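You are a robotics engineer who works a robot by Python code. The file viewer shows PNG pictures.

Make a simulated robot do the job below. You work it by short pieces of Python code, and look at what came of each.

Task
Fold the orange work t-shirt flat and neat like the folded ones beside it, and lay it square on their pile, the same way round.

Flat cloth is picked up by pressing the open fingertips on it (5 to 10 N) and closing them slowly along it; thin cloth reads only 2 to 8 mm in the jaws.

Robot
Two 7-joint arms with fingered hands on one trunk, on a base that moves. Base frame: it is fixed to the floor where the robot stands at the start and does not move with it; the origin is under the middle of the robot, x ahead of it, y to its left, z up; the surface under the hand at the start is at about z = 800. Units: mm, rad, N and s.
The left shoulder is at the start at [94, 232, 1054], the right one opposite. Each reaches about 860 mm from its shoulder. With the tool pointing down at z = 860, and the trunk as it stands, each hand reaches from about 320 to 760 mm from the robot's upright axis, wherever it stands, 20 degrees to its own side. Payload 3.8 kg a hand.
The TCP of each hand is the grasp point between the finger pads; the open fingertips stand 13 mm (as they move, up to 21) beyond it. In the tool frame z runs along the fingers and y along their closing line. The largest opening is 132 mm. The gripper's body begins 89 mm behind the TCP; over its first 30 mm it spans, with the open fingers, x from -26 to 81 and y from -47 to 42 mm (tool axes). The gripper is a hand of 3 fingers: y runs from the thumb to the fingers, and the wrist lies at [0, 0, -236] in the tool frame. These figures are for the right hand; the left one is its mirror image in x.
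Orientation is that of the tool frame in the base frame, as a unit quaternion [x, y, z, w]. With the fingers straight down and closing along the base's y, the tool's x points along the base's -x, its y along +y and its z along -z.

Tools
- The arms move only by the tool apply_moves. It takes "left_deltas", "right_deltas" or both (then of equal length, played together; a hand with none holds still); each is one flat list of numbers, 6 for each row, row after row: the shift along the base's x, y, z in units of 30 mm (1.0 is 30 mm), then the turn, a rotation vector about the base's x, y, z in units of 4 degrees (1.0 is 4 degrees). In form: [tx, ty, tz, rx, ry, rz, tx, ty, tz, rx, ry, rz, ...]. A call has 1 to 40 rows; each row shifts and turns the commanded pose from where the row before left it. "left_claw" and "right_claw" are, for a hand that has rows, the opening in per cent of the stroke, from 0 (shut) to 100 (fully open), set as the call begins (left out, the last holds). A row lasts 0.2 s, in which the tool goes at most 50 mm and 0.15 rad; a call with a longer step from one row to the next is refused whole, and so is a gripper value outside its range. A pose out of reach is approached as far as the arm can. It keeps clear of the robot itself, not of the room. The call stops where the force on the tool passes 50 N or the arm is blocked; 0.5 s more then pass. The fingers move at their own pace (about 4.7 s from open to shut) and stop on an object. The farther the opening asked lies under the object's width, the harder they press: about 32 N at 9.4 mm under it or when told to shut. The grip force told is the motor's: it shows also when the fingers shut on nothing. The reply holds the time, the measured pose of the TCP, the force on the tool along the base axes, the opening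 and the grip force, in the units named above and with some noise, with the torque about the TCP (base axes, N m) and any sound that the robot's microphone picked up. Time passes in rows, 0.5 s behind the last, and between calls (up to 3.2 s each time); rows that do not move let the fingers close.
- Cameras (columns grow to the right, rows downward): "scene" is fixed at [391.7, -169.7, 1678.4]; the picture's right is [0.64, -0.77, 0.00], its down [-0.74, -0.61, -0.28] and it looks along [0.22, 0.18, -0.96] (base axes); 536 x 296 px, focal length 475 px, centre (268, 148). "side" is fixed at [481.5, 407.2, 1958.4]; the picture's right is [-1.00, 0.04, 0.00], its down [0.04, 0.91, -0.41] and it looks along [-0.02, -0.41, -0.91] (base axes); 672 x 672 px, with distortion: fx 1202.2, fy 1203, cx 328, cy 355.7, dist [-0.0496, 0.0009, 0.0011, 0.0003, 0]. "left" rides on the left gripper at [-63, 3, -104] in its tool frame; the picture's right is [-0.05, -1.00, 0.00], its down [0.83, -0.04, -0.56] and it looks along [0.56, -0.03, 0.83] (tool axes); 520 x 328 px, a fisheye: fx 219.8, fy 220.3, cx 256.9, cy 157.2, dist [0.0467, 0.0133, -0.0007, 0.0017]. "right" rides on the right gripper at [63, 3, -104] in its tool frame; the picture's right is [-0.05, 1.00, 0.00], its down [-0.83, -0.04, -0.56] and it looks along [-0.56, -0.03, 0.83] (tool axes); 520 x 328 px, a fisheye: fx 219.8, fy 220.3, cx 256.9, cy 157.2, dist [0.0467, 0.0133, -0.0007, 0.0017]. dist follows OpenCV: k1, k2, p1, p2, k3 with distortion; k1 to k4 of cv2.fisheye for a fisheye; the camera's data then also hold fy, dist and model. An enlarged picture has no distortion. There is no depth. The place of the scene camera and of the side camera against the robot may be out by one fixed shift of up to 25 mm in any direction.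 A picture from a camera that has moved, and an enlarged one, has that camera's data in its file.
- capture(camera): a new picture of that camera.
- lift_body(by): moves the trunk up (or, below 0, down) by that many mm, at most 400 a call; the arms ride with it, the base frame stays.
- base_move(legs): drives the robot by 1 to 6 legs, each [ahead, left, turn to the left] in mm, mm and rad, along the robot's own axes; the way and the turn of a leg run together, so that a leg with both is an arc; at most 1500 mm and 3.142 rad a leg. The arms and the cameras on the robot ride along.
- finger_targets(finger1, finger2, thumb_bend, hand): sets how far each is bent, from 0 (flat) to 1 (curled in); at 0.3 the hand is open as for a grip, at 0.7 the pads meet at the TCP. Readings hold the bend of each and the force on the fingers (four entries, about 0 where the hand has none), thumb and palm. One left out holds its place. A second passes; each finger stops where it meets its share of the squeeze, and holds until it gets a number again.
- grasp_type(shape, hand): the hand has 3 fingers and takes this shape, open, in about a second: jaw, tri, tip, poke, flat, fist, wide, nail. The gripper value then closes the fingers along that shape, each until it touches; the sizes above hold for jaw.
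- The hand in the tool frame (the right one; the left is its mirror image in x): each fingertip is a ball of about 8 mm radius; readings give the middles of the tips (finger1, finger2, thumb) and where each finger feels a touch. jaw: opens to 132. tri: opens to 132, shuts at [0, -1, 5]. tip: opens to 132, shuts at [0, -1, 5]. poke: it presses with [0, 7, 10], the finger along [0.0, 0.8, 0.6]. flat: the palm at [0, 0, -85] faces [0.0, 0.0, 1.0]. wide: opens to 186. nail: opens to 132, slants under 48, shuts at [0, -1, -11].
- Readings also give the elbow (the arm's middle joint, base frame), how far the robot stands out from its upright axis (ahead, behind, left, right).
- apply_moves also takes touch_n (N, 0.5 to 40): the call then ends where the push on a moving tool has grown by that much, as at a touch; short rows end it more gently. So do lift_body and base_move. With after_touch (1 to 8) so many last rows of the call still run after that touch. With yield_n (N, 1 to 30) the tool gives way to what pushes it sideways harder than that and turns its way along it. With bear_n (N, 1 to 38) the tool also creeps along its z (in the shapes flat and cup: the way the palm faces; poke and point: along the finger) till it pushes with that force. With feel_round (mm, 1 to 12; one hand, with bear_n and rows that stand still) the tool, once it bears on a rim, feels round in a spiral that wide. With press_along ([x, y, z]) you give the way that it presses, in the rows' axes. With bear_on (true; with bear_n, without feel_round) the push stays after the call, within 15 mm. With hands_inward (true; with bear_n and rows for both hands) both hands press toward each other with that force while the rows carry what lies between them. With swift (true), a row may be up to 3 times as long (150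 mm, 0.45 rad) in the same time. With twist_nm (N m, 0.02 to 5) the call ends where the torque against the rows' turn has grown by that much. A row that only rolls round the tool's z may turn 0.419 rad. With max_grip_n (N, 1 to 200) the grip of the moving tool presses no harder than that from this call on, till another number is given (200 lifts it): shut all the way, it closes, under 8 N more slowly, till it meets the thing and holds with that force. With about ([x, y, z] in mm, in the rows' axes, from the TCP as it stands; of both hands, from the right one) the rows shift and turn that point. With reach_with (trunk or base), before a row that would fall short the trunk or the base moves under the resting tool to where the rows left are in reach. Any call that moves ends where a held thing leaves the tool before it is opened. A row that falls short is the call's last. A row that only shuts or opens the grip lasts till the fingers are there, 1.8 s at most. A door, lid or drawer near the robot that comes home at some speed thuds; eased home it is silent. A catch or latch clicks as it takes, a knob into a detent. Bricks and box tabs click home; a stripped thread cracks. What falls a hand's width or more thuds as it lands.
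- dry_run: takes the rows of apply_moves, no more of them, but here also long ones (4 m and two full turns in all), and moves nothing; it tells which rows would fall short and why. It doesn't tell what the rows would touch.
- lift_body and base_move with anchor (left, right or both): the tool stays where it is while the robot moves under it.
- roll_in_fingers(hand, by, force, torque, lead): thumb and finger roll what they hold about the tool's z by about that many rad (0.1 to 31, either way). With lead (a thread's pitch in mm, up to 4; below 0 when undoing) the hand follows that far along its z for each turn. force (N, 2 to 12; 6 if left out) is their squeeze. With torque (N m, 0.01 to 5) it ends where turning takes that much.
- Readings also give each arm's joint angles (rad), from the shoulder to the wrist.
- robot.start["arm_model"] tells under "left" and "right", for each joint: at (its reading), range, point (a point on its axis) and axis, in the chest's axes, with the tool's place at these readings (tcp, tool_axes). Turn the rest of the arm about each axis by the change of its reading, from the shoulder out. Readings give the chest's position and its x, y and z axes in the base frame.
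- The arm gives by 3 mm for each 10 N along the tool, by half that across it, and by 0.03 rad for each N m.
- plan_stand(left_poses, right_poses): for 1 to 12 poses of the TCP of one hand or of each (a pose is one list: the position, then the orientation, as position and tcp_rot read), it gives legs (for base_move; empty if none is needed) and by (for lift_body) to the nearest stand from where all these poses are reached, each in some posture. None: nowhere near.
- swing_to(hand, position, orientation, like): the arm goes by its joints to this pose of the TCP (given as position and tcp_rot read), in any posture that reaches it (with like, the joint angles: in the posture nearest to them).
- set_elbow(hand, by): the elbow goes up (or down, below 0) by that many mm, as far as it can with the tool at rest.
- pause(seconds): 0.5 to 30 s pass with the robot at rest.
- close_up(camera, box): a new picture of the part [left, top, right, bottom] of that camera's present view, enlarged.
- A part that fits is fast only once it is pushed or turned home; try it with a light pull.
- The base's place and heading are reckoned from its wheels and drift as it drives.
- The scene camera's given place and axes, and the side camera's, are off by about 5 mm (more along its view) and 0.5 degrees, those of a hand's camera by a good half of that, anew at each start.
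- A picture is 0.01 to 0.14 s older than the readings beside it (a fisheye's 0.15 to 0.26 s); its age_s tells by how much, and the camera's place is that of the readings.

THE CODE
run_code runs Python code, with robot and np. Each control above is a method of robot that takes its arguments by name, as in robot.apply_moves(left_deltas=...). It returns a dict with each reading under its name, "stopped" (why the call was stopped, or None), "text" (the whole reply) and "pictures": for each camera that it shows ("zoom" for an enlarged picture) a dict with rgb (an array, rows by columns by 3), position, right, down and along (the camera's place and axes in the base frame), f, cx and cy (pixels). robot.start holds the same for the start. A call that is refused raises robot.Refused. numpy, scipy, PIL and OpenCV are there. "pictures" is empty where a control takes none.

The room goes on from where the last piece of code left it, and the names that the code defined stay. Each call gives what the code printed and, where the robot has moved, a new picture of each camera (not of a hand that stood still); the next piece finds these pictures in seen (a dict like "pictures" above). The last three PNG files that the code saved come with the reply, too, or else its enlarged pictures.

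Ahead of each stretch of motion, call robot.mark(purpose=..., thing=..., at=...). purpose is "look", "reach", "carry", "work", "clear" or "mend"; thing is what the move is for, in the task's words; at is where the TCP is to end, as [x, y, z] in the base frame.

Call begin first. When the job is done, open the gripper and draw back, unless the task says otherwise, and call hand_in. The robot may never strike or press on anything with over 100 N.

Request:
begin()

```text
The code runs in /workdir/runs/start0.
clock: 0.0
left_position: [545.7, 261.5, 998.5]
left_tcp_rot: [0.003, 1.0, -0.001, -0.004]
left_force: [0.0, 0.0, 0.0]
left_torque: [0.0, 0.0, 0.0]
left_finger_gap: 131.8
left_finger_force: 0.1
left_shape: jaw
left_bend: [0.3, 0.3, 0.3]
left_finger forces: [0.0, 0.0, 0.0, 0.1, 0.1, 0.0]
left_fingertips: [[-11.2, 74.0, 4.9], [11.6, 73.7, 4.9], [0.3, -75.5, 3.7]]
left_joint angles: [2.456, 1.321, -1.599, 1.527, -1.166, 1.712, -0.852]
left_elbow: [310.0, 436.0, 1183.1]
right_position: [528.2, -299.4, 1035.2]
right_tcp_rot: [-0.001, 1.0, 0.003, 0.001]
right_force: [0.0, 0.0, 0.0]
right_torque: [0.0, 0.0, 0.0]
right_finger_gap: 131.8
right_finger_force: 0.0
right_shape: jaw
right_bend: [0.3, 0.3, 0.3]
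right_finger forces: [0.0, 0.0, 0.0, 0.1, 0.0, 0.1]
right_fingertips: [[12.2, 74.1, 4.4], [-11.3, 74.3, 4.9], [-0.3, -75.0, 3.6]]
right_joint angles: [2.658, 1.405, -1.791, 1.522, -1.098, 1.735, 2.197]
right_elbow: [276.9, -451.0, 1207.9]
trunk travel left (down, up): [-341.0, 141.0]
robot x, y, heading: [2.1, 1.3, 0.001]
stands out: [640.0, 280.0, 510.0, 530.0]
chest position: [48.5, -0.1, 1040.1]
chest axes: [[0.8677, 0.0, -0.4971], [0.0, 1.0, 0.0], [0.4971, 0.0, 0.8677]]
at 0 s; pictures: scene, right, left, side
```

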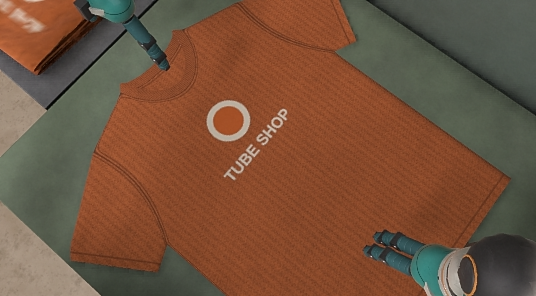

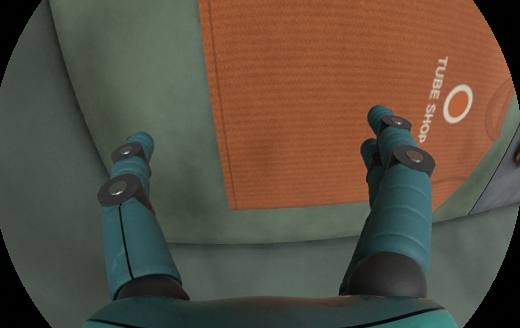

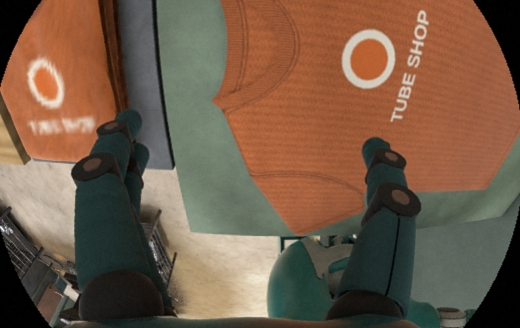

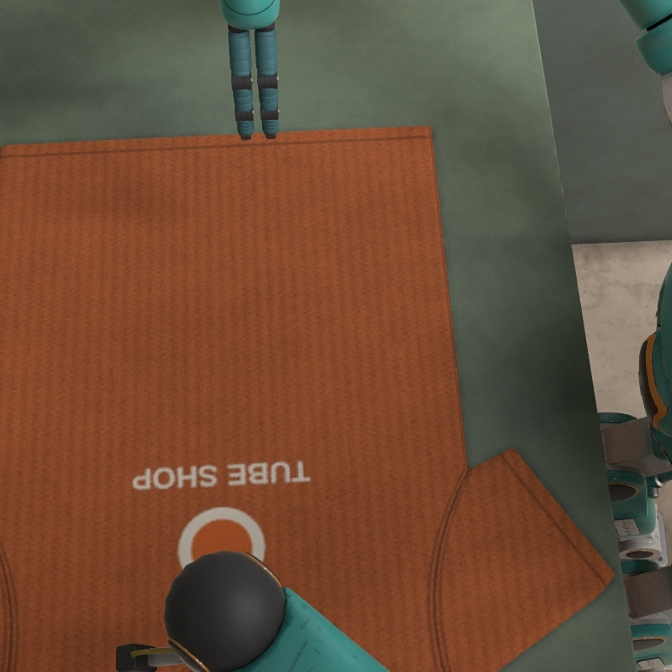

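```python
import numpy as np, cv2
from PIL import Image
print(robot.start.keys())
for k,v in robot.start['pictures'].items():
    print(k,{a:(b if a!='rgb' else b.shape) for a,b in v.items()})
print(robot.start['arm_model'])
z=robot.close_up('scene',[0,0,160,130])
z2=robot.close_up('left',[0,0,200,200])
```

```text
dict_keys(['stopped', 'text', 'clock', 'left_position', 'left_tcp_rot', 'left_force', 'left_torque', 'left_finger_gap', 'left_finger_force', 'left_shape', 'left_bend', 'left_finger forces', 'left_fingertips', 'left_joint angles', 'left_elbow', 'right_position', 'right_tcp_rot', 'right_force', 'right_torque', 'right_finger_gap', 'right_finger_force', 'right_shape', 'right_bend', 'right_finger forces', 'right_fingertips', 'right_joint angles', 'right_elbow', 'trunk travel left (down, up)', 'robot x, y, heading', 'stands out', 'chest position', 'chest axes', 'pictures', 'arm_model'])
scene {'position': array([ 391.7, -169.7, 1678.4]), 'right': array([ 0.6408, -0.7677,  0.    ]), 'down': array([-0.7367, -0.6149, -0.2813]), 'along': array([ 0.216 ,  0.1803, -0.9596]), 'f': 474.8, 'cx': 268.0, 'cy': 148.0, 'age_s': 0.031, 'rgb': (296, 536, 3)}
right {'position': array([ 465. , -297.2, 1140.5]), 'right': array([0.0497, 0.9988, 0.0069]), 'down': array([ 0.8292, -0.0452,  0.5571]), 'along': array([ 0.5568, -0.0219, -0.8304]), 'f': 219.8, 'cx': 256.9, 'cy': 157.2, 'fy': 220.3, 'dist': array([ 0.0467,  0.0133, -0.0007,  0.0017]), 'model': 'fisheye', 'age_s': 0.238, 'rgb': (328, 520, 3)}
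left {'position': array([ 609.6,  263.1, 1103.1]), 'right': array([ 4.53e-02, -9.99e-01,  3.00e-04]), 'down': array([-0.8265, -0.0374,  0.5616]), 'along': array([-0.561 , -0.0257, -0.8274]), 'f': 219.8, 'cx': 256.9, 'cy': 157.2, 'fy': 220.3, 'dist': array([ 0.0467,  0.0133, -0.0007,  0.0017]), 'model': 'fisheye', 'age_s': 0.19, 'rgb': (328, 520, 3)}
side {'position': array([ 481.5,  407.2, 1958.4]), 'right': array([-0.999 ,  0.0444,  0.    ]), 'down': array([ 0.0405,  0.9108, -0.4108]), 'along': array([-0.0182, -0.4104, -0.9117]), 'f': 1202.2, 'cx': 328.0, 'cy': 355.7, 'fy': 1203.0, 'dist': array([-0.0496,  0.0009,  0.0011,  0.0003,  0.    ]), 'model': 'radial', 'age_s': 0.05, 'rgb': (672, 672, 3)}
{'left': {'at': [2.45603, 1.32174, -1.59837, 1.52699, -1.1664, 1.71269, -0.8512], 'range': [[-1.15192, 2.96706], [-0.40143, 2.56563], [-2.56563, 2.56563], [0.03491, 2.51327], [-2.86234, 2.86234], [-2.00713, 2.00713], [-3.00197, 3.00197]], 'point': [[20.0, 173.9, 0.0], [32.9, 232.2, 34.6], [64.9, 299.5, 96.3], [156.1, 436.1, 253.9], [219.9, 395.0, 318.5], [336.3, 262.0, 417.1], [363.2, 261.9, 369.2]], 'axis': [[0.0, -0.9553, -0.2955], [-0.774, -0.1871, 0.6049], [-0.3304, -0.6955, -0.638], [0.7589, 0.2061, -0.6178], [-0.5751, 0.6571, -0.4872], [0.5795, 0.7477, 0.3244], [-0.4903, 0.0018, 0.8716]], 'slides': [False, False, False, False, False, False, False], 'tcp': [452.1, 261.5, 211.1], 'tool_axes': [[-0.8715, 0.0067, -0.4903], [0.0067, 1.0, 0.0017], [0.4903, -0.0018, -0.8716]]}, 'right': {'at': [2.65814, 1.40551, -1.79036, 1.52193, -1.09694, 1.73486, 2.19807], 'range': [[-1.15192, 2.96706], [-0.40143, 2.56563], [-2.56563, 2.56563], [0.03491, 2.51327], [-2.86234, 2.86234], [-2.00713, 2.00713], [-3.00197, 3.00197]], 'point': [[20.0, -173.9, 0.0], [29.5, -231.6, 36.7], [49.7, -302.8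, 99.0], [114.4, -450.7, 259.4], [177.6, -418.2, 329.3], [300.6, -300.8, 439.1], [328.1, -300.5, 391.4]], 'axis': [[0.0, -0.9553, 0.2955], [0.8854, -0.1374, -0.4441], [0.2086, -0.7364, 0.6436], [-0.7737, 0.2783, 0.5692], [0.6078, 0.5799, 0.5425], [-0.5124, 0.8083, -0.29], [0.4993, 0.0056, -0.8664]], 'slides': [False, False, False, False, False, False, False], 'tcp': [418.6, -299.5, 234.3], 'tool_axes': [[-0.8664, -0.0023, -0.4993], [-0.0048, 1.0, 0.0037], [0.4993, 0.0056, -0.8664]]}}
Traceback (most recent call last):
  File "code1", line 8, in <module>
    z=robot.close_up('scene',[0,0,160,130])
TypeError: Robot.__getattr__.<locals>.call() takes 0 positional arguments but 2 were given
at 0 s; pictures: none, as the robot has not moved
```

```python
S=robot.start['pictures']
def project(c,P):
    P=np.asarray(P,float); d=P-np.array(c['position'])
    x=d@np.array(c['right']); y=d@np.array(c['down']); z=d@np.array(c['along'])
    m=c.get('model'); fy=c.get('fy',c['f'])
    if m=='fisheye':
        r=np.hypot(x,y); th=np.arctan2(r,z); k=c['dist']
        td=th*(1+k[0]*th**2+k[1]*th**4+k[2]*th**6+k[3]*th**8)
        s=td/np.maximum(r,1e-9); u=x*s; v=y*s
        u=np.where(th>1.5,1e4,u)
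    else:
        u=x/z; v=y/z
        if m=='radial':
            k=c['dist']; r2=u*u+v*v; f=1+k[0]*r2+k[1]*r2**2+k[4]*r2**3
            u,v=u*f+2*k[2]*u*v+k[3]*(r2+2*u*u), v*f+k[2]*(r2+2*v*v)+2*k[3]*u*v
    return np.stack([u*c['f']+c['cx'],v*fy+c['cy']],-1)
def ray(c,u,v):
    m=c.get('model'); fy=c.get('fy',c['f'])
    a=(u-c['cx'])/c['f']; b=(v-c['cy'])/fy
    if m=='fisheye':
        td=np.hypot(a,b); th=td; k=c['dist']
        for i in range(30): th=td/(1+k[0]*th**2+k[1]*th**4+k[2]*th**6+k[3]*th**8)
        s=np.sin(th)/max(td,1e-9); d=np.array([a*s,b*s,np.cos(th)])
    elif m=='radial':
        K=np.eye(3); p=cv2.undistortPoints(np.array([[[a,b]]],float),K,np.array(c['dist']))[0,0]; d=np.array([p[0],p[1],1])
    else: d=np.array([a,b,1])
    D=d[0]*np.array(c['right'])+d[1]*np.array(c['down'])+d[2]*np.array(c['along'])
    return D/np.linalg.norm(D)
def onz(c,u,v,z=800):
    D=ray(c,u,v); p=np.array(c['position']); return p+D*(z-p[2])/D[2]
def tri(obs):
    A=np.zeros((3,3)); b=np.zeros(3)
    for c,u,v in obs:
        D=ray(c,u,v); M=np.eye(3)-np.outer(D,D); A+=M; b+=M@np.array(c['position'])
    P=np.linalg.solve(A,b)
    return P,[np.linalg.norm(np.cross(P-np.array(c['position']),ray(c,u,v))).round(1) for c,u,v in obs]
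def top(c,z=800,xr=(150,1050),yr=(-550,750),s=1.0,grid=True,name=None):
    # picture: up = +x, left = +y
    xs=np.arange(xr[1],xr[0],-1/s); ys=np.arange(yr[1],yr[0],-1/s)
    Y,X=np.meshgrid(ys,xs); P=np.stack([X,Y,np.full_like(X,z)],-1)
    uv=project(c,P).astype(np.float32)
    im=cv2.remap(np.ascontiguousarray(c['rgb']),uv[...,0],uv[...,1],cv2.INTER_CUBIC)
    if grid:
        ov=im.copy()
        for x in range(int(np.ceil(xr[0]/50)*50),xr[1],50):
            r=int(round((xr[1]-x)*s)); cv2.line(ov,(0,r),(im.shape[1],r),(255,255,0) if x%100==0 else (200,200,200),1)
        for y in range(int(np.ceil(yr[0]/50)*50),yr[1],50):
            r=int(round((yr[1]-y)*s)); cv2.line(ov,(r,0),(r,im.shape[0]),(255,255,0) if y%100==0 else (200,200,200),1)
        im=cv2.addWeighted(im,0.75,ov,0.25,0)
        for x in range(int(np.ceil(xr[0]/100)*100),xr[1],100):
            cv2.putText(im,str(x),(2,int((xr[1]-x)*s)-2),0,0.45,(255,255,255),1)
        for y in range(int(np.ceil(yr[0]/100)*100),yr[1],100):
            cv2.putText(im,str(y),(int((yr[1]-y)*s)+2,12),0,0.45,(255,255,255),1)
    if name: Image.fromarray(im).save(name)
    return im
top(S['scene'],name='a.png');top(S['side'],name='b.png');top(S['left'],name='c.png')
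```

```text
at 0 s; pictures: a.png, b.png, c.png
```

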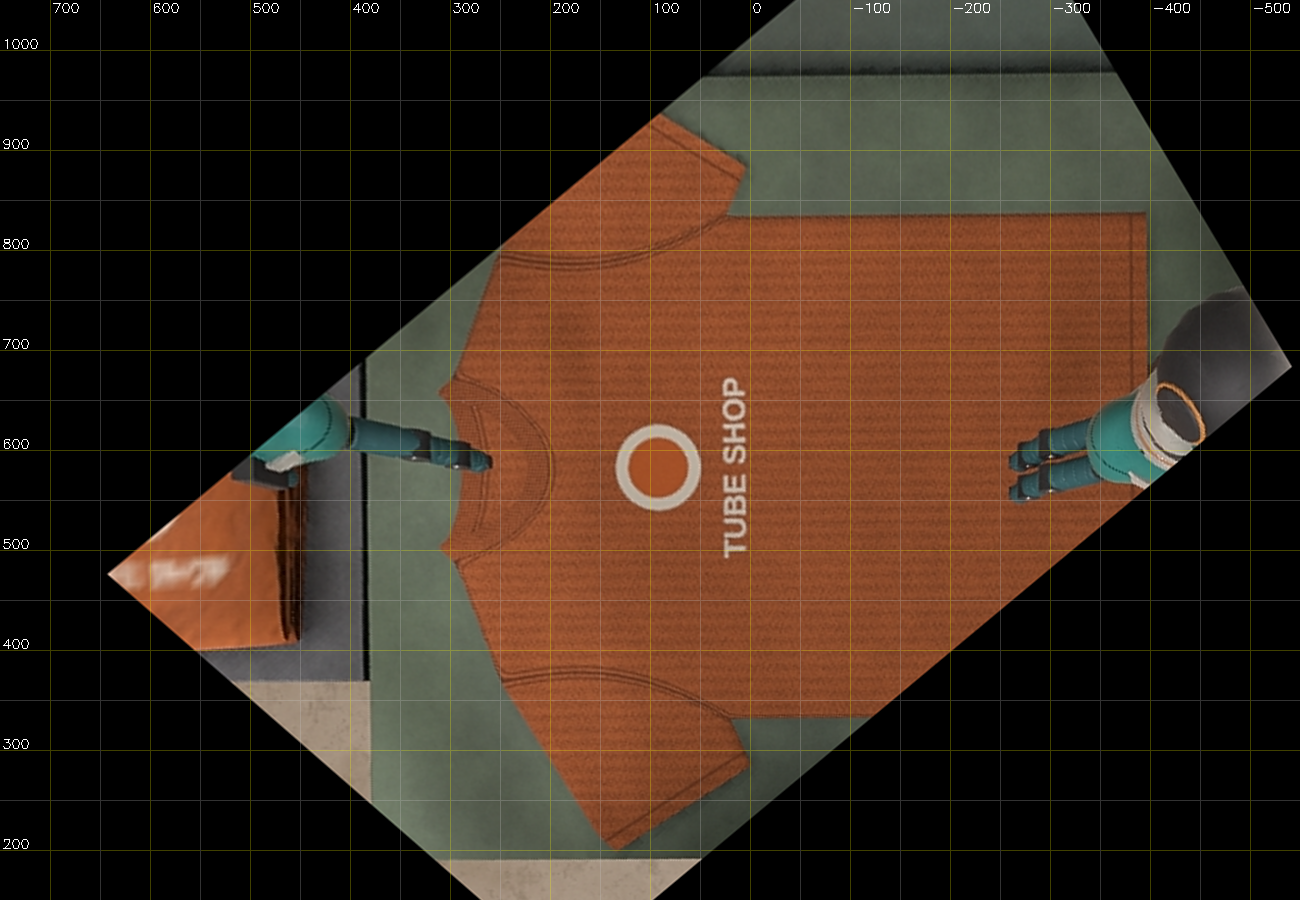

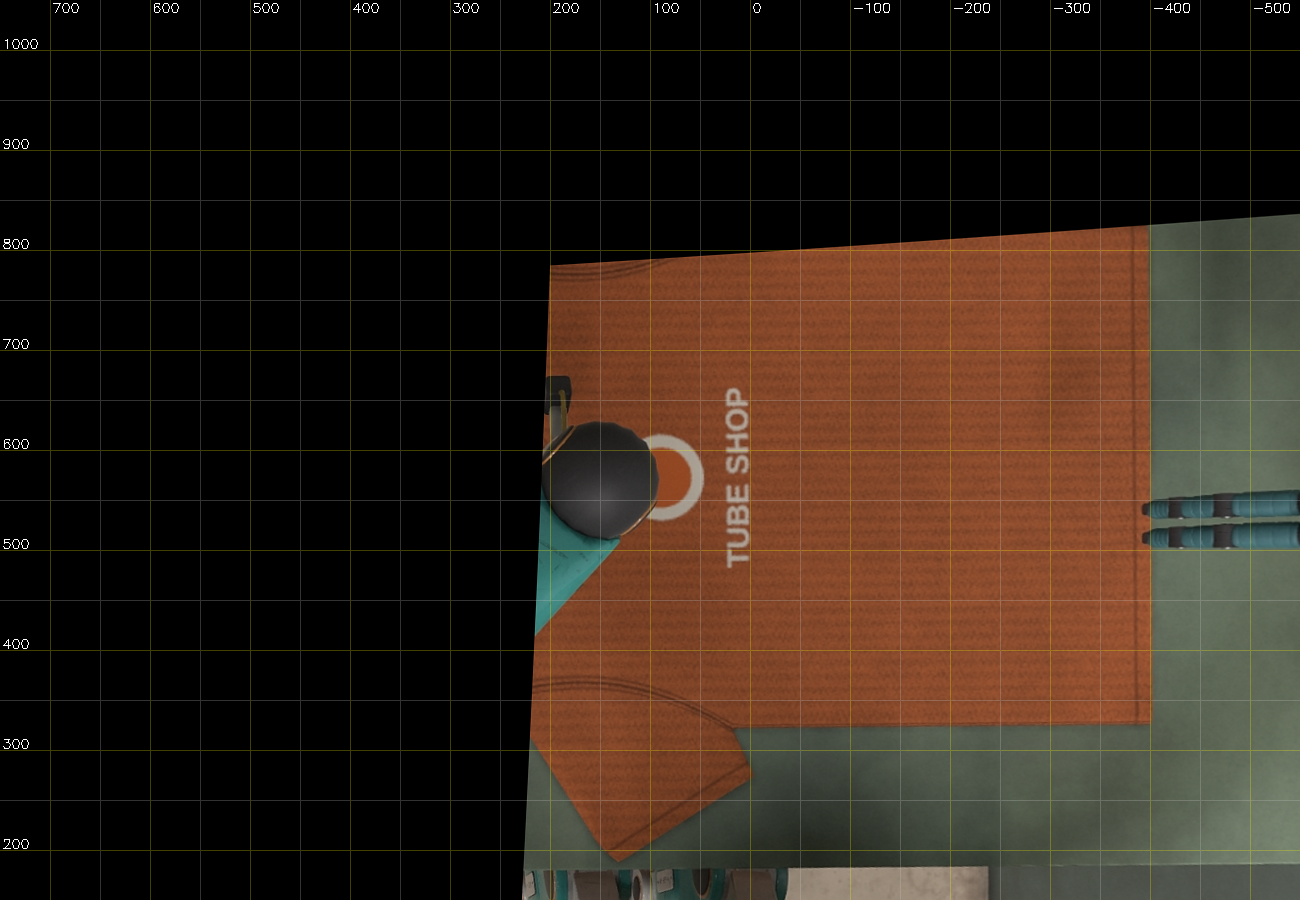

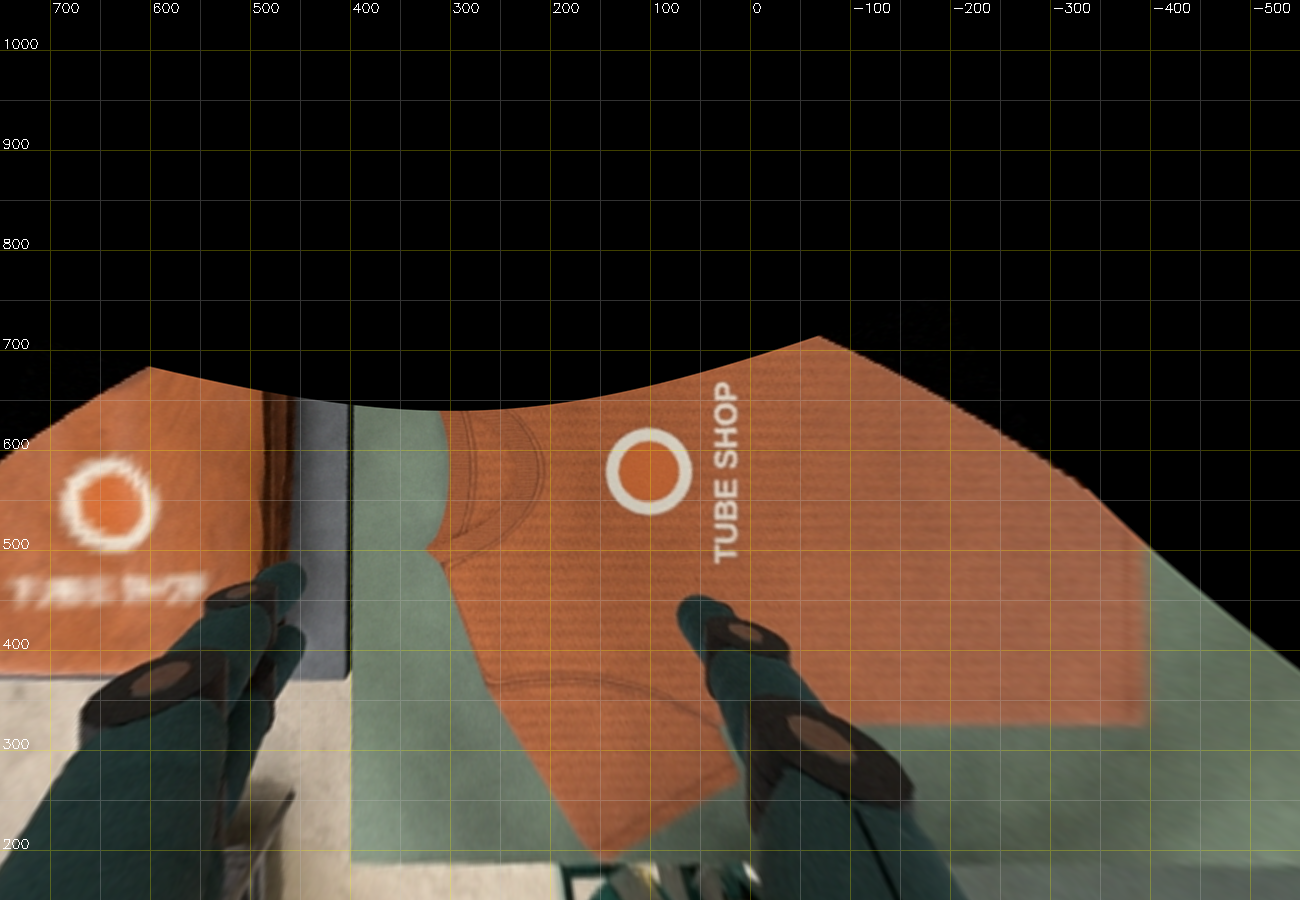

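```python
z=robot.close_up(camera='scene',box=[0,0,130,120])
z2=robot.close_up(camera='left',box=[0,0,200,200])
z3=robot.close_up(camera='right',box=[400,60,520,240])
for q in (z,z2,z3):
    print({a:(b if a!='rgb' else b.shape) for a,b in q['pictures']['zoom'].items()})
```

```text
{'position': array([ 391.7, -169.7, 1678.4]), 'right': array([ 0.6408, -0.7677,  0.    ]), 'down': array([-0.7367, -0.6149, -0.2813]), 'along': array([ 0.216 ,  0.1803, -0.9596]), 'f': 1171.3, 'cx': 661.1, 'cy': 365.1, 'age_s': 0.031, 'rgb': (296, 536, 3)}
{'position': array([ 609.6,  263.1, 1103.1]), 'right': array([ 4.53e-02, -9.99e-01,  3.00e-04]), 'down': array([-0.8265, -0.0374,  0.5616]), 'along': array([-0.561 , -0.0257, -0.8274]), 'f': 210.9, 'cx': 452.1, 'cy': 452.1, 'age_s': 0.19, 'rgb': (520, 520, 3)}
{'position': array([ 465. , -297.2, 1140.5]), 'right': array([0.0497, 0.9988, 0.0069]), 'down': array([ 0.8292, -0.0452,  0.5571]), 'along': array([ 0.5568, -0.0219, -0.8304]), 'f': 121.2, 'cx': 259.8, 'cy': 259.8, 'age_s': 0.238, 'rgb': (520, 520, 3)}
at 0 s; pictures: 002_zoom.png, 003_zoom.png, 004_zoom.png
```

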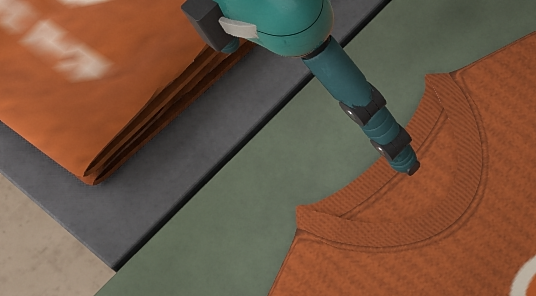

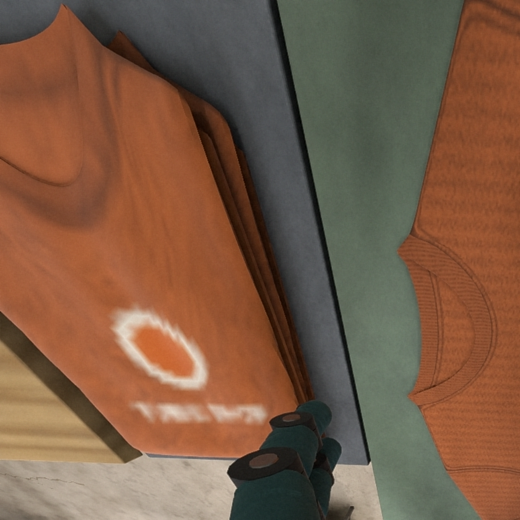

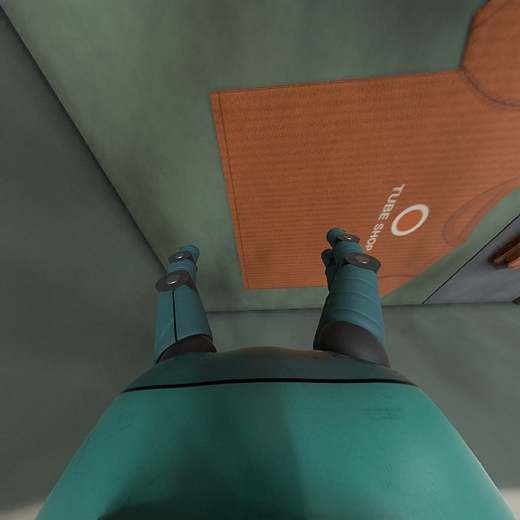

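```python
Z2=z2['pictures']['zoom']; Z1=z['pictures']['zoom']; Z3=z3['pictures']['zoom']
top(Z2,z=835,xr=(300,950),yr=(300,900),s=1.4,name='a.png')
zz=robot.close_up(camera='left',box=[0,0,520,328])['pictures']['zoom']
print({a:(b if a!='rgb' else b.shape) for a,b in zz.items()})
Image.fromarray(zz['rgb']).resize((1040,int(1040*zz['rgb'].shape[0]/zz['rgb'].shape[1]))).save('b.png')
Image.fromarray(S['left']['rgb']).resize((1560,984),Image.BICUBIC).save('c.png')
```

```text
{'position': array([ 609.6,  263.1, 1103.1]), 'right': array([ 4.53e-02, -9.99e-01,  3.00e-04]), 'down': array([-0.8265, -0.0374,  0.5616]), 'along': array([-0.561 , -0.0257, -0.8274]), 'f': 121.2, 'cx': 259.8, 'cy': 259.8, 'age_s': 0.19, 'rgb': (520, 520, 3)}
at 0 s; pictures: a.png, b.png, c.png
```

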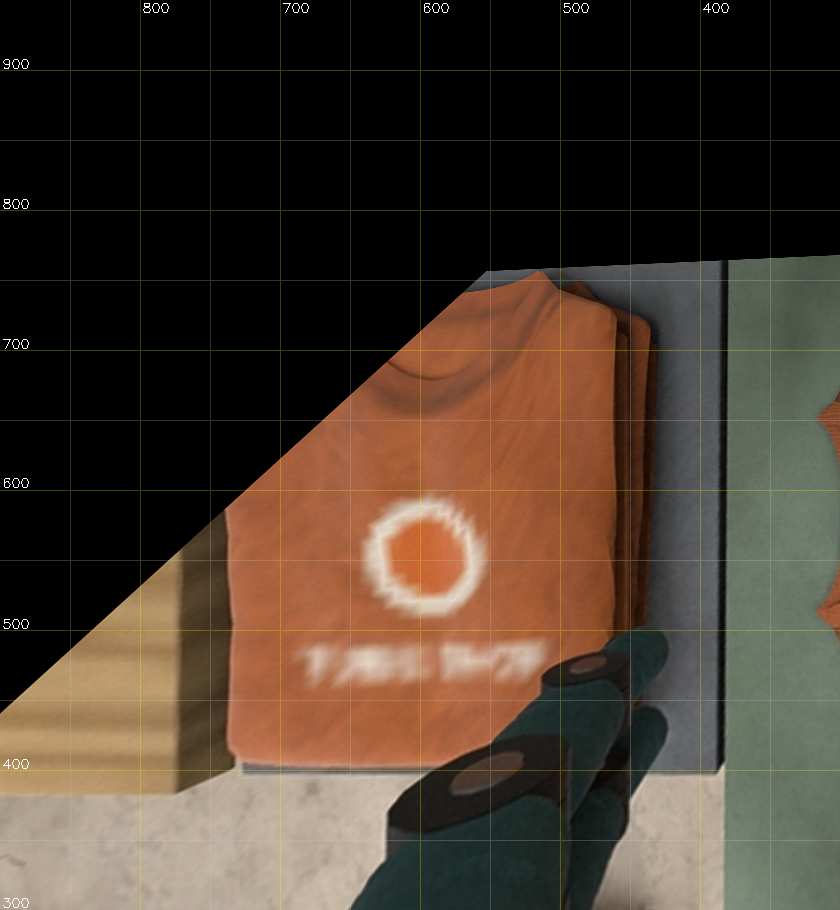

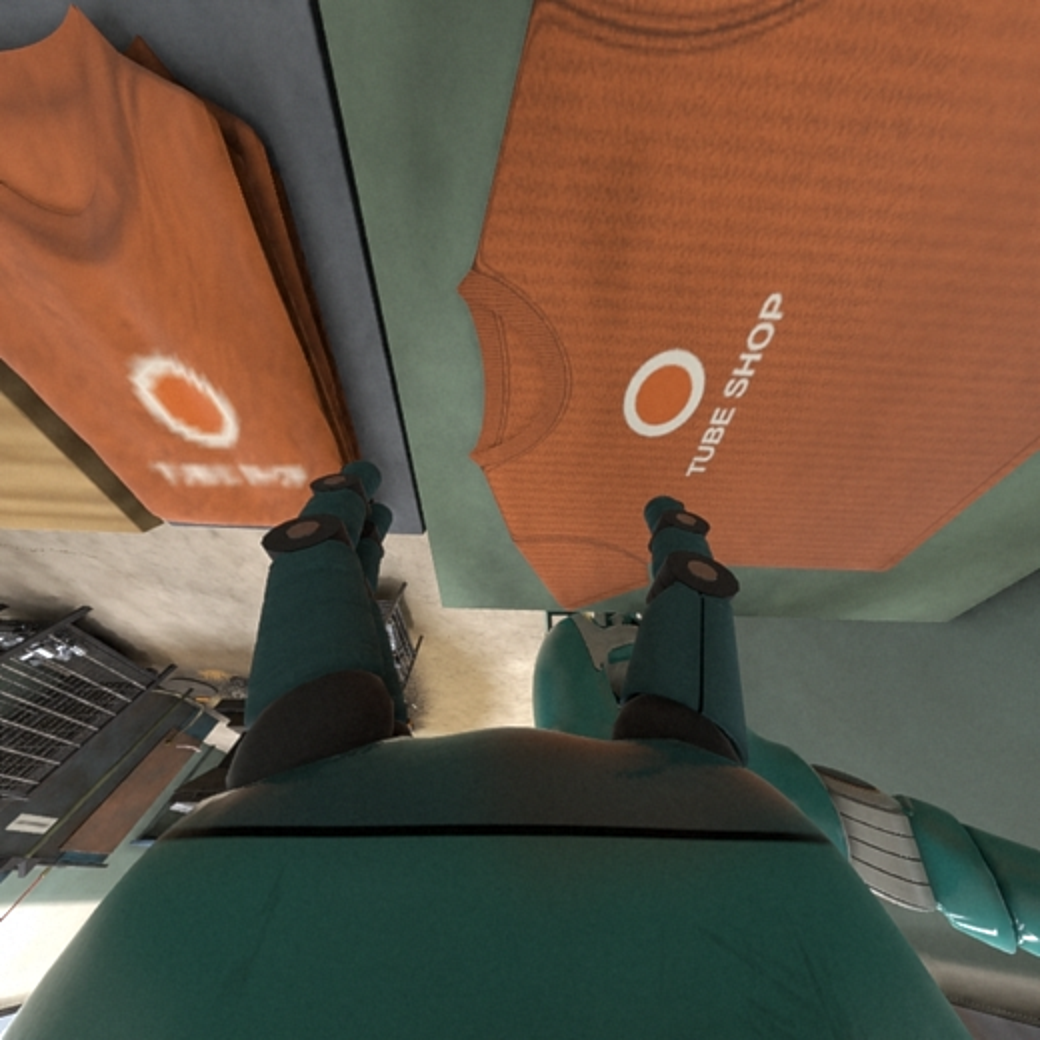

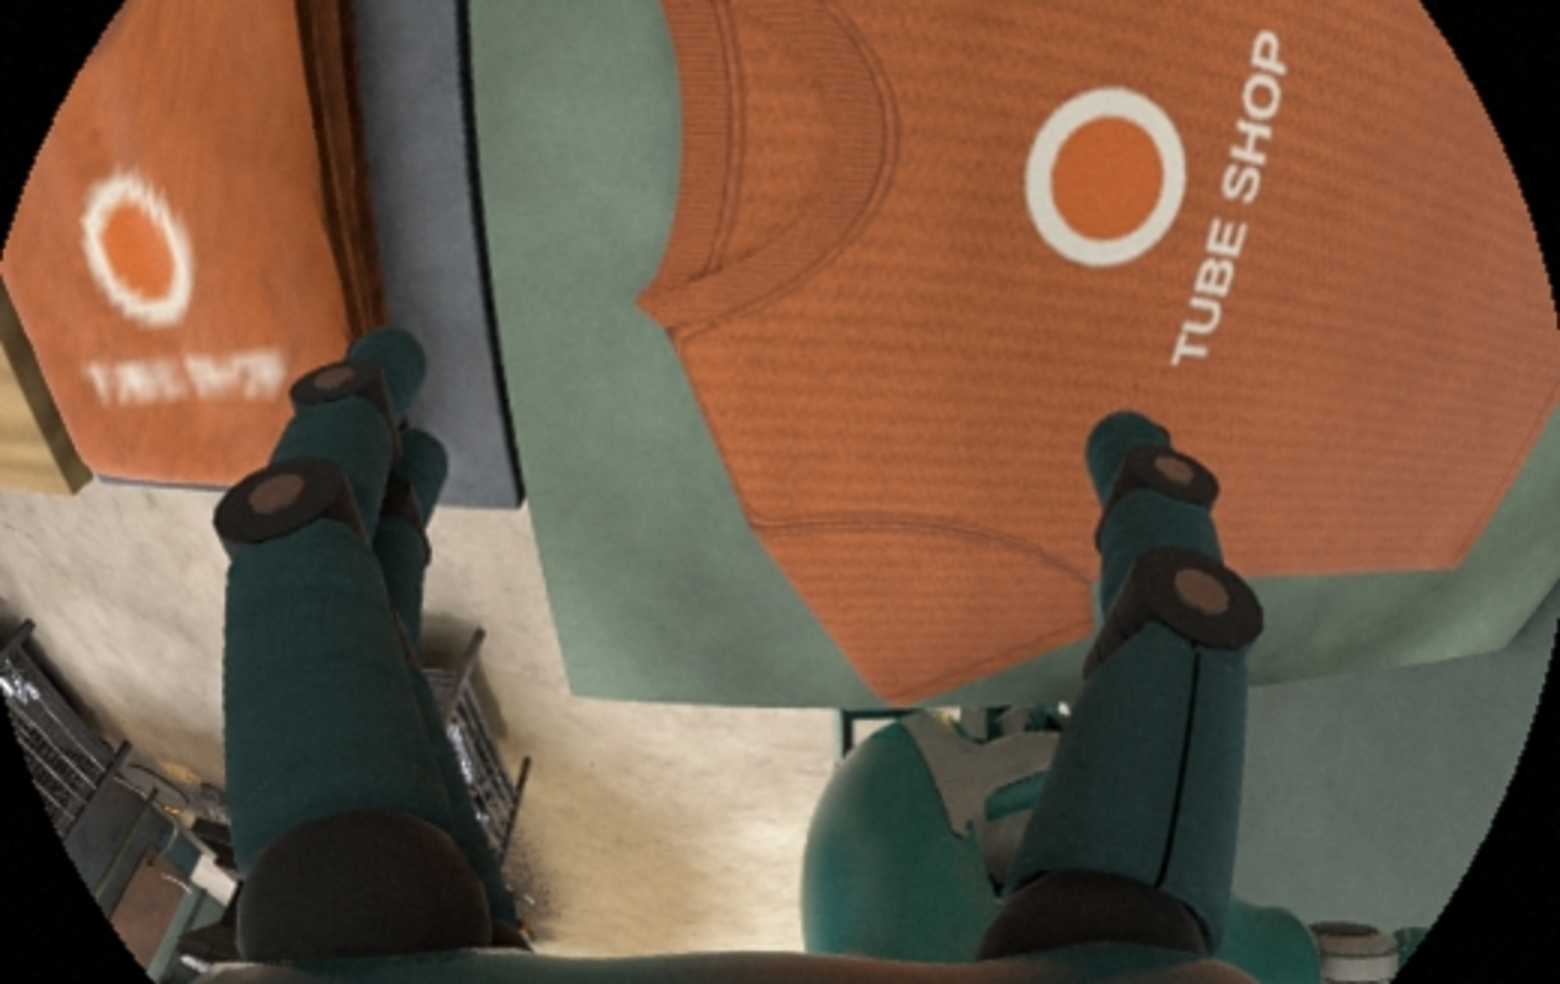

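```python
ZL=zz
ZR=robot.close_up(camera='right',box=[0,0,520,328])['pictures']['zoom']
def ringc(c,guess,z=800,half=60):
    im=top(c,z=z,xr=(guess[0]-half,guess[0]+half),yr=(guess[1]-half,guess[1]+half),s=3,grid=False)
    b=im[...,2].astype(float); m=(b>(np.percentile(b,20)+np.percentile(b,95))/2).astype(np.uint8)
    n,l,st,ce=cv2.connectedComponentsWithStats(m); i=1+np.argmax(st[1:,4])
    cs,_=cv2.findContours((l==i).astype(np.uint8),cv2.RETR_EXTERNAL,cv2.CHAIN_APPROX_NONE)
    e=cv2.fitEllipse(max(cs,key=len))
    P=np.array([guess[0]+half-e[0][1]/3,guess[1]+half-e[0][0]/3,z]); return P,np.array(e[1])/3
obs=[]
for n,c in (('scene',S['scene']),('left',S['left']),('right',S['right']),('ZL',ZL),('ZR',ZR)):
    P,d=ringc(c,(580,96)); print(n,P.round(1),d.round(1)); obs.append((c,*project(c,P)))
print(tri(obs[1:3]),tri(obs[3:5]),tri(obs[:3]))
for zt in (830,840,850):
    print(zt,ringc(Z2,(553,597),z=zt))
top(ZR,xr=(100,1100),yr=(-1000,800),s=0.8,name='a.png')
top(ZL,z=0,xr=(-1200,800),yr=(-800,1800),s=0.5,name='b.png')
zb=robot.close_up(camera='left',box=[140,200,380,328])['pictures']['zoom']
Image.fromarray(zb['rgb']).resize((1040,int(1040*zb['rgb'].shape[0]/zb['rgb'].shape[1])),Image.BICUBIC).save('c.png')
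```

```text
scene [582.9  92.2 800. ] [84.9 85.7]
left [578.9 101.5 800. ] [85.8 86.3]
right [583.7 116.  800. ] [84.5 86.8]
ZL [578.9 101.3 800. ] [85.9 86.5]
ZR [583.8 116.2 800. ] [84.3 86.9]
(array([580.25452634, 105.86180229, 808.50223499]), [np.float64(0.5), np.float64(0.5)]) (array([580.2630663 , 105.82618672, 808.68944303]), [np.float64(0.5), np.float64(0.5)]) (array([580.41747979,  99.17923613, 806.41818103]), [np.float64(8.7), np.float64(5.1), np.float64(5.8)])
830 (array([551.0529836 , 603.32449849, 830.        ]), array([82.81948344, 87.08486938]))
840 (array([553.19216919, 590.8714091 , 840.        ]), array([79.83366394, 83.87941488]))
850 (array([555.33368429, 578.39256287, 850.        ]), array([76.58077494, 80.54340617]))
at 0 s; pictures: a.png, b.png, c.png
```

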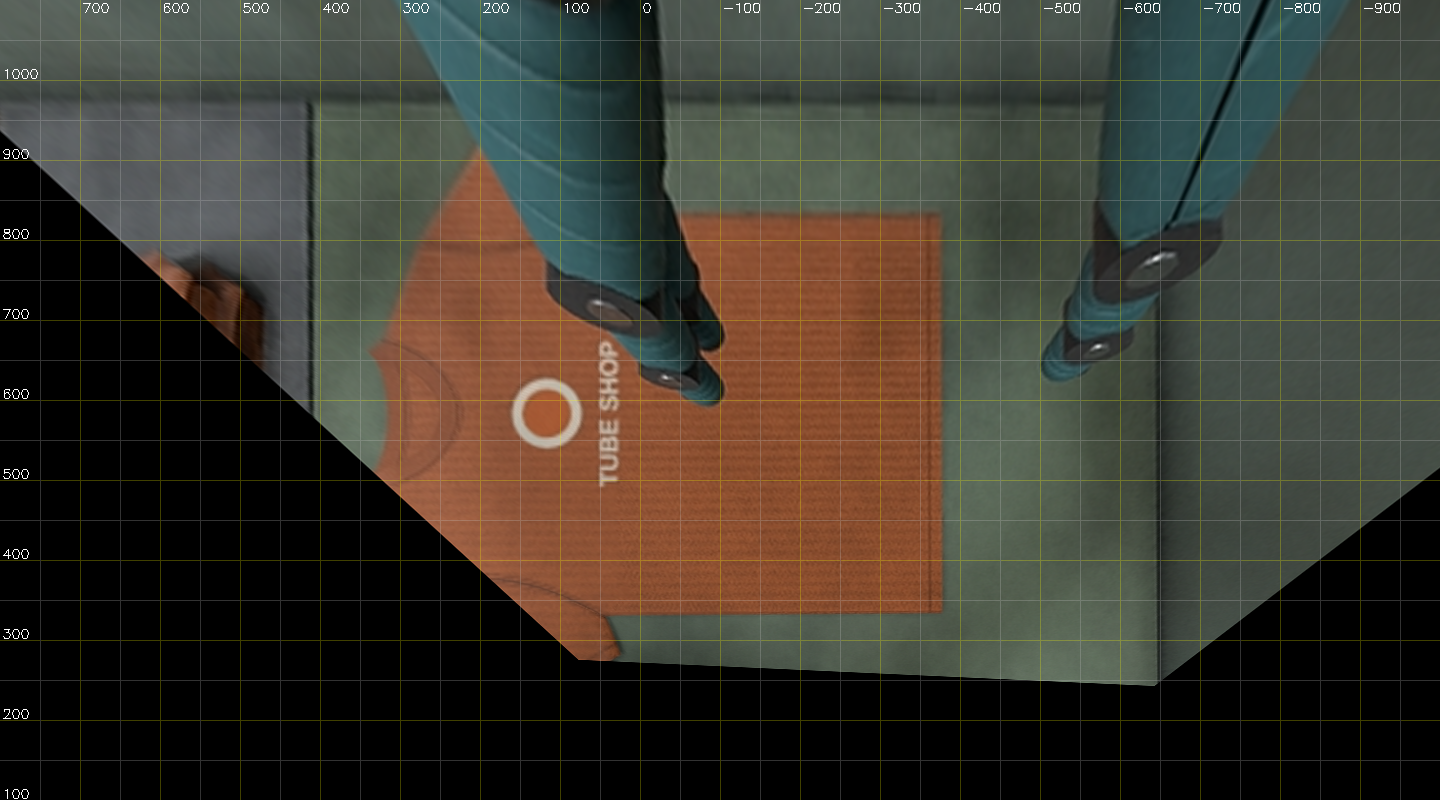

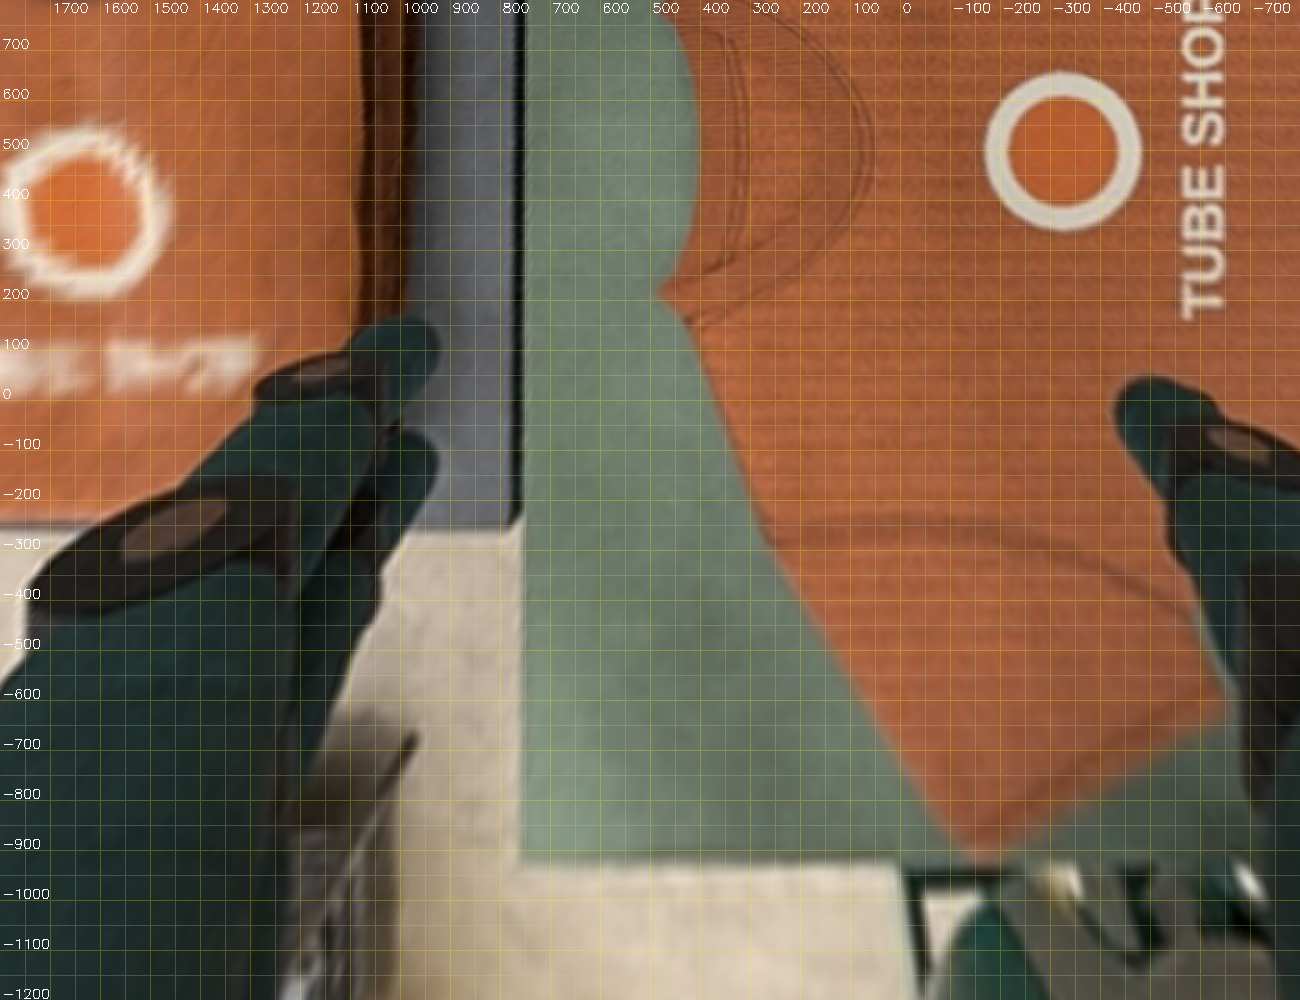

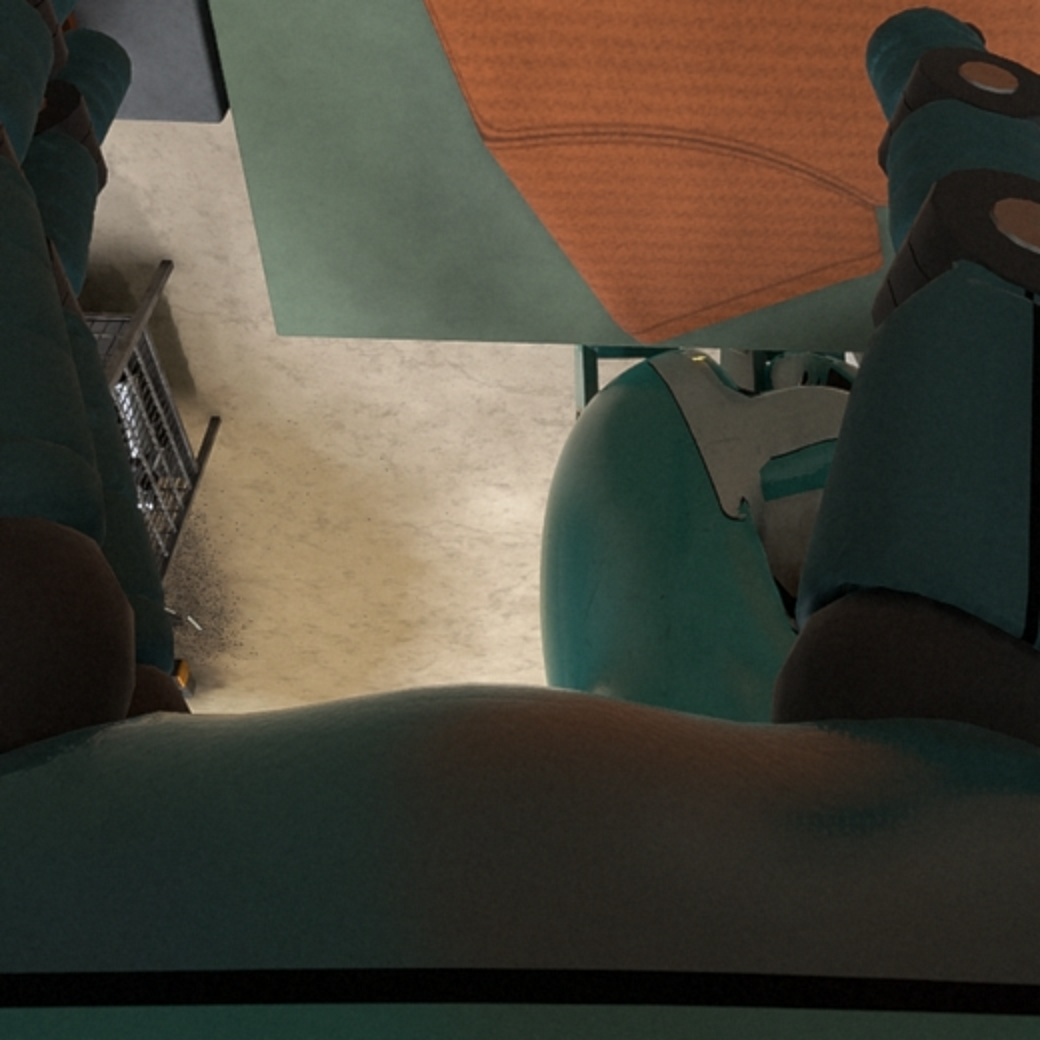

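```python
from scipy.spatial.transform import Rotation as Rot, Slerp
R0=Rot.from_matrix(np.diag([-1.,1,-1]))
def ori(yaw=0,tilt=0,roll=0):
    # yaw about z, then tilt (fingers toward +x), then roll (fingers toward +y), degrees
    return Rot.from_euler('x',roll,degrees=True)*Rot.from_euler('y',-tilt,degrees=True)*Rot.from_euler('z',yaw,degrees=True)*R0
last=robot.start
def pose(h,r=None):
    r=r or last
    return np.array(r[h+'_position'],float),Rot.from_quat(r[h+'_tcp_rot'])
def rows_from(p0,q0,P,Q):
    out=[]
    for p,q in zip(P,Q):
        out+=list((np.array(p)-p0)/30)+list(np.degrees((q*q0.inv()).as_rotvec())/4); p0=np.array(p,float); q0=q
    return [float(round(v,4)) for v in out]
def dry(L=None,R=None):
    kw={}
    for h,W in (('left',L),('right',R)):
        if W: kw[h+'_deltas']=rows_from(*pose(h),[w[0] for w in W],[w[1] for w in W])
    r=robot.dry_run(**kw); return r['text']
Lw=[((440,263,880),ori(90)),((440,263,820),ori(90)),((400,280,1000),ori(90,15)),((330,300,1200),ori(90,40)),((250,310,1340),ori(90,50)),((400,310,1170),ori(90,30)),((600,310,960),ori(90,10)),((730,310,825),ori(90,0))]
Rw=[((p[0]+5,p[1]-620,p[2]),q) for p,q in Lw]
print(dry(Lw,Rw))
for x in (680,700,720,750,780):
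    print(x,dry([((440,263,880),ori(90)),((x,310,825),ori(90))]))
for x in (730,760,790):
    print(robot.plan_stand(left_poses=[[x,310,825]+list(ori(90).as_quat())],right_poses=[[x,-310,825]+list(ori(90).as_quat())])['text'])
```

```text
left hand would fall short: row 5, 6, 8 (row 5: joint 1, 6 at its end (1 is at the shoulder); short by 153.0 mm and 0.175 rad; no clear posture reaches the last pose from here; it does with the base 100.0 mm ahead and 0.0 to the left; it does with the tool turned by [0.0, -0.262, 0.0] rad about the base axes; with reach_with the robot looks for a place from which the rows are in reach)
right hand would fall short: row 5, 6, 8 (row 5: joint 1, 6 at its end (1 is at the shoulder); short by 153.0 mm and 0.175 rad; no clear posture reaches the last pose from here; it does with the base 100.0 mm ahead and 0.0 to the left; it does with the tool turned by [0.0, -0.524, 0.0] rad about the base axes; with reach_with the robot looks for a place from which the rows are in reach)
left fingertips at the last pose, as now bent (base frame): [[656.0, 322.0, 820.0], [656.0, 298.0, 820.0], [805.0, 310.0, 821.0]]
right fingertips at the last pose, as now bent (base frame): [[661.0, -322.0, 820.0], [661.0, -298.0, 820.0], [810.0, -310.0, 821.0]]
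680 every row is in reach
left fingertips at the last pose, as now bent (base frame): [[606.0, 322.0, 820.0], [606.0, 298.0, 820.0], [755.0, 310.0, 821.0]]
700 every row is in reach
left fingertips at the last pose, as now bent (base frame): [[626.0, 322.0, 820.0], [626.0, 298.0, 820.0], [775.0, 310.0, 821.0]]
720 left hand would fall short: row 2 (row 2: the arm is stretched; short by 6.0 mm and 0.0 rad; the last pose is in reach with the trunk moved by -50.0 mm; with reach_with the robot looks for a place from which the rows are in reach)
left fingertips at the last pose, as now bent (base frame): [[646.0, 322.0, 820.0], [646.0, 298.0, 820.0], [795.0, 310.0, 821.0]]
750 left hand would fall short: row 2 (row 2: the arm is stretched; short by 37.0 mm and 0.0 rad; no clear posture reaches the last pose from here; it does with the base 100.0 mm ahead and 0.0 to the left; it does with the tool turned by [0.0, -0.524, 0.0] rad about the base axes; with reach_with the robot looks for a place from which the rows are in reach)
left fingertips at the last pose, as now bent (base frame): [[676.0, 322.0, 820.0], [676.0, 298.0, 820.0], [825.0, 310.0, 821.0]]
780 left hand would fall short: row 2 (row 2: the arm is stretched; short by 68.0 mm and 0.0 rad; no clear posture reaches the last pose from here; it does with the base 200.0 mm ahead and 0.0 to the left; it does with the tool turned by [0.0, -0.524, 0.0] rad about the base axes; with reach_with the robot looks for a place from which the rows are in reach)
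left fingertips at the last pose, as now bent (base frame): [[706.0, 322.0, 820.0], [706.0, 298.0, 820.0], [855.0, 310.0, 821.0]]
legs: [[150.0, 0.0, 0.0]]
by: 100.0
legs: [[150.0, 0.0, 0.0]]
by: 100.0
legs: None
by: None
at 0 s; pictures: scene, side
```

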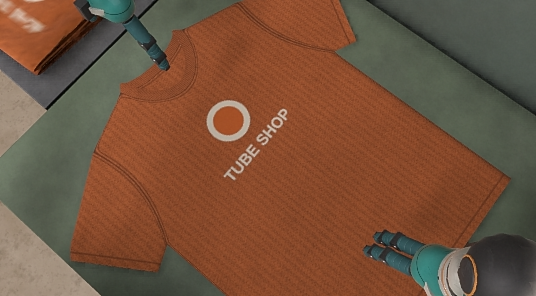

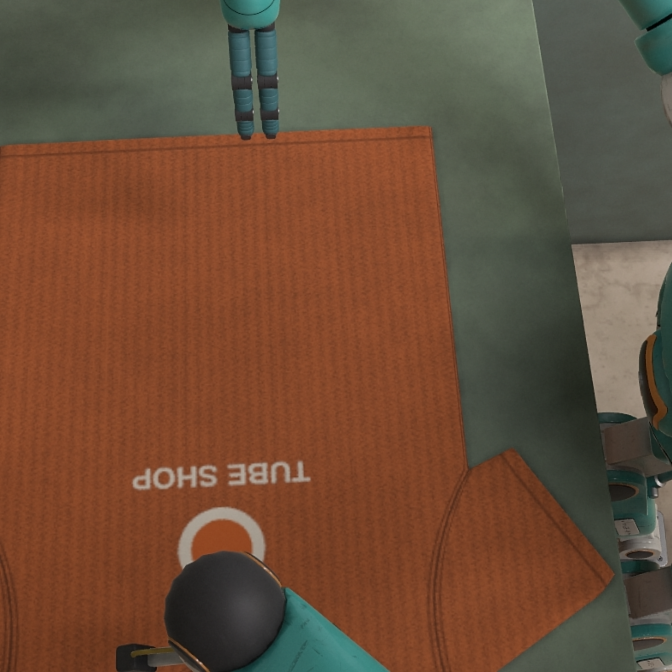

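```python
a=robot.close_up(camera='side',box=[540,200,672,672])['pictures']['zoom']
b=robot.close_up(camera='left',box=[240,200,440,328])['pictures']['zoom']
c=robot.close_up(camera='side',box=[560,380,672,560])['pictures']['zoom']
for q in (a,b,c): print({k:(v if k!='rgb' else v.shape) for k,v in q.items()})
ZA,ZB,ZC=a,b,c
def save(im,name,s=1,g=1):
    im=(255*(im/255.)**g).astype(np.uint8)
    Image.fromarray(im).resize((int(im.shape[1]*s),int(im.shape[0]*s)),Image.BICUBIC).save(name)
save(a['rgb'],'a.png',1.5,0.7);save(b['rgb'],'b.png',2,0.7);save(c['rgb'],'c.png',1.5,0.7)
```

```text
{'position': array([ 481.5,  407.2, 1958.4]), 'right': array([-0.999 ,  0.0444,  0.    ]), 'down': array([ 0.0405,  0.9108, -0.4108]), 'along': array([-0.0182, -0.4104, -0.9117]), 'f': 1702.2, 'cx': 161.0, 'cy': 221.5, 'age_s': 0.05, 'rgb': (672, 672, 3)}
{'position': array([ 609.6,  263.1, 1103.1]), 'right': array([ 4.53e-02, -9.99e-01,  3.00e-04]), 'down': array([-0.8265, -0.0374,  0.5616]), 'along': array([-0.561 , -0.0257, -0.8274]), 'f': 369.8, 'cx': 34.3, 'cy': -2.6, 'age_s': 0.19, 'rgb': (520, 520, 3)}
{'position': array([ 481.5,  407.2, 1958.4]), 'right': array([-0.999 ,  0.0444,  0.    ]), 'down': array([ 0.0405,  0.9108, -0.4108]), 'along': array([-0.0182, -0.4104, -0.9117]), 'f': 4469.9, 'cx': -669.5, 'cy': -90.5, 'age_s': 0.05, 'rgb': (672, 672, 3)}
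at 0 s; pictures: a.png, b.png, c.png
```

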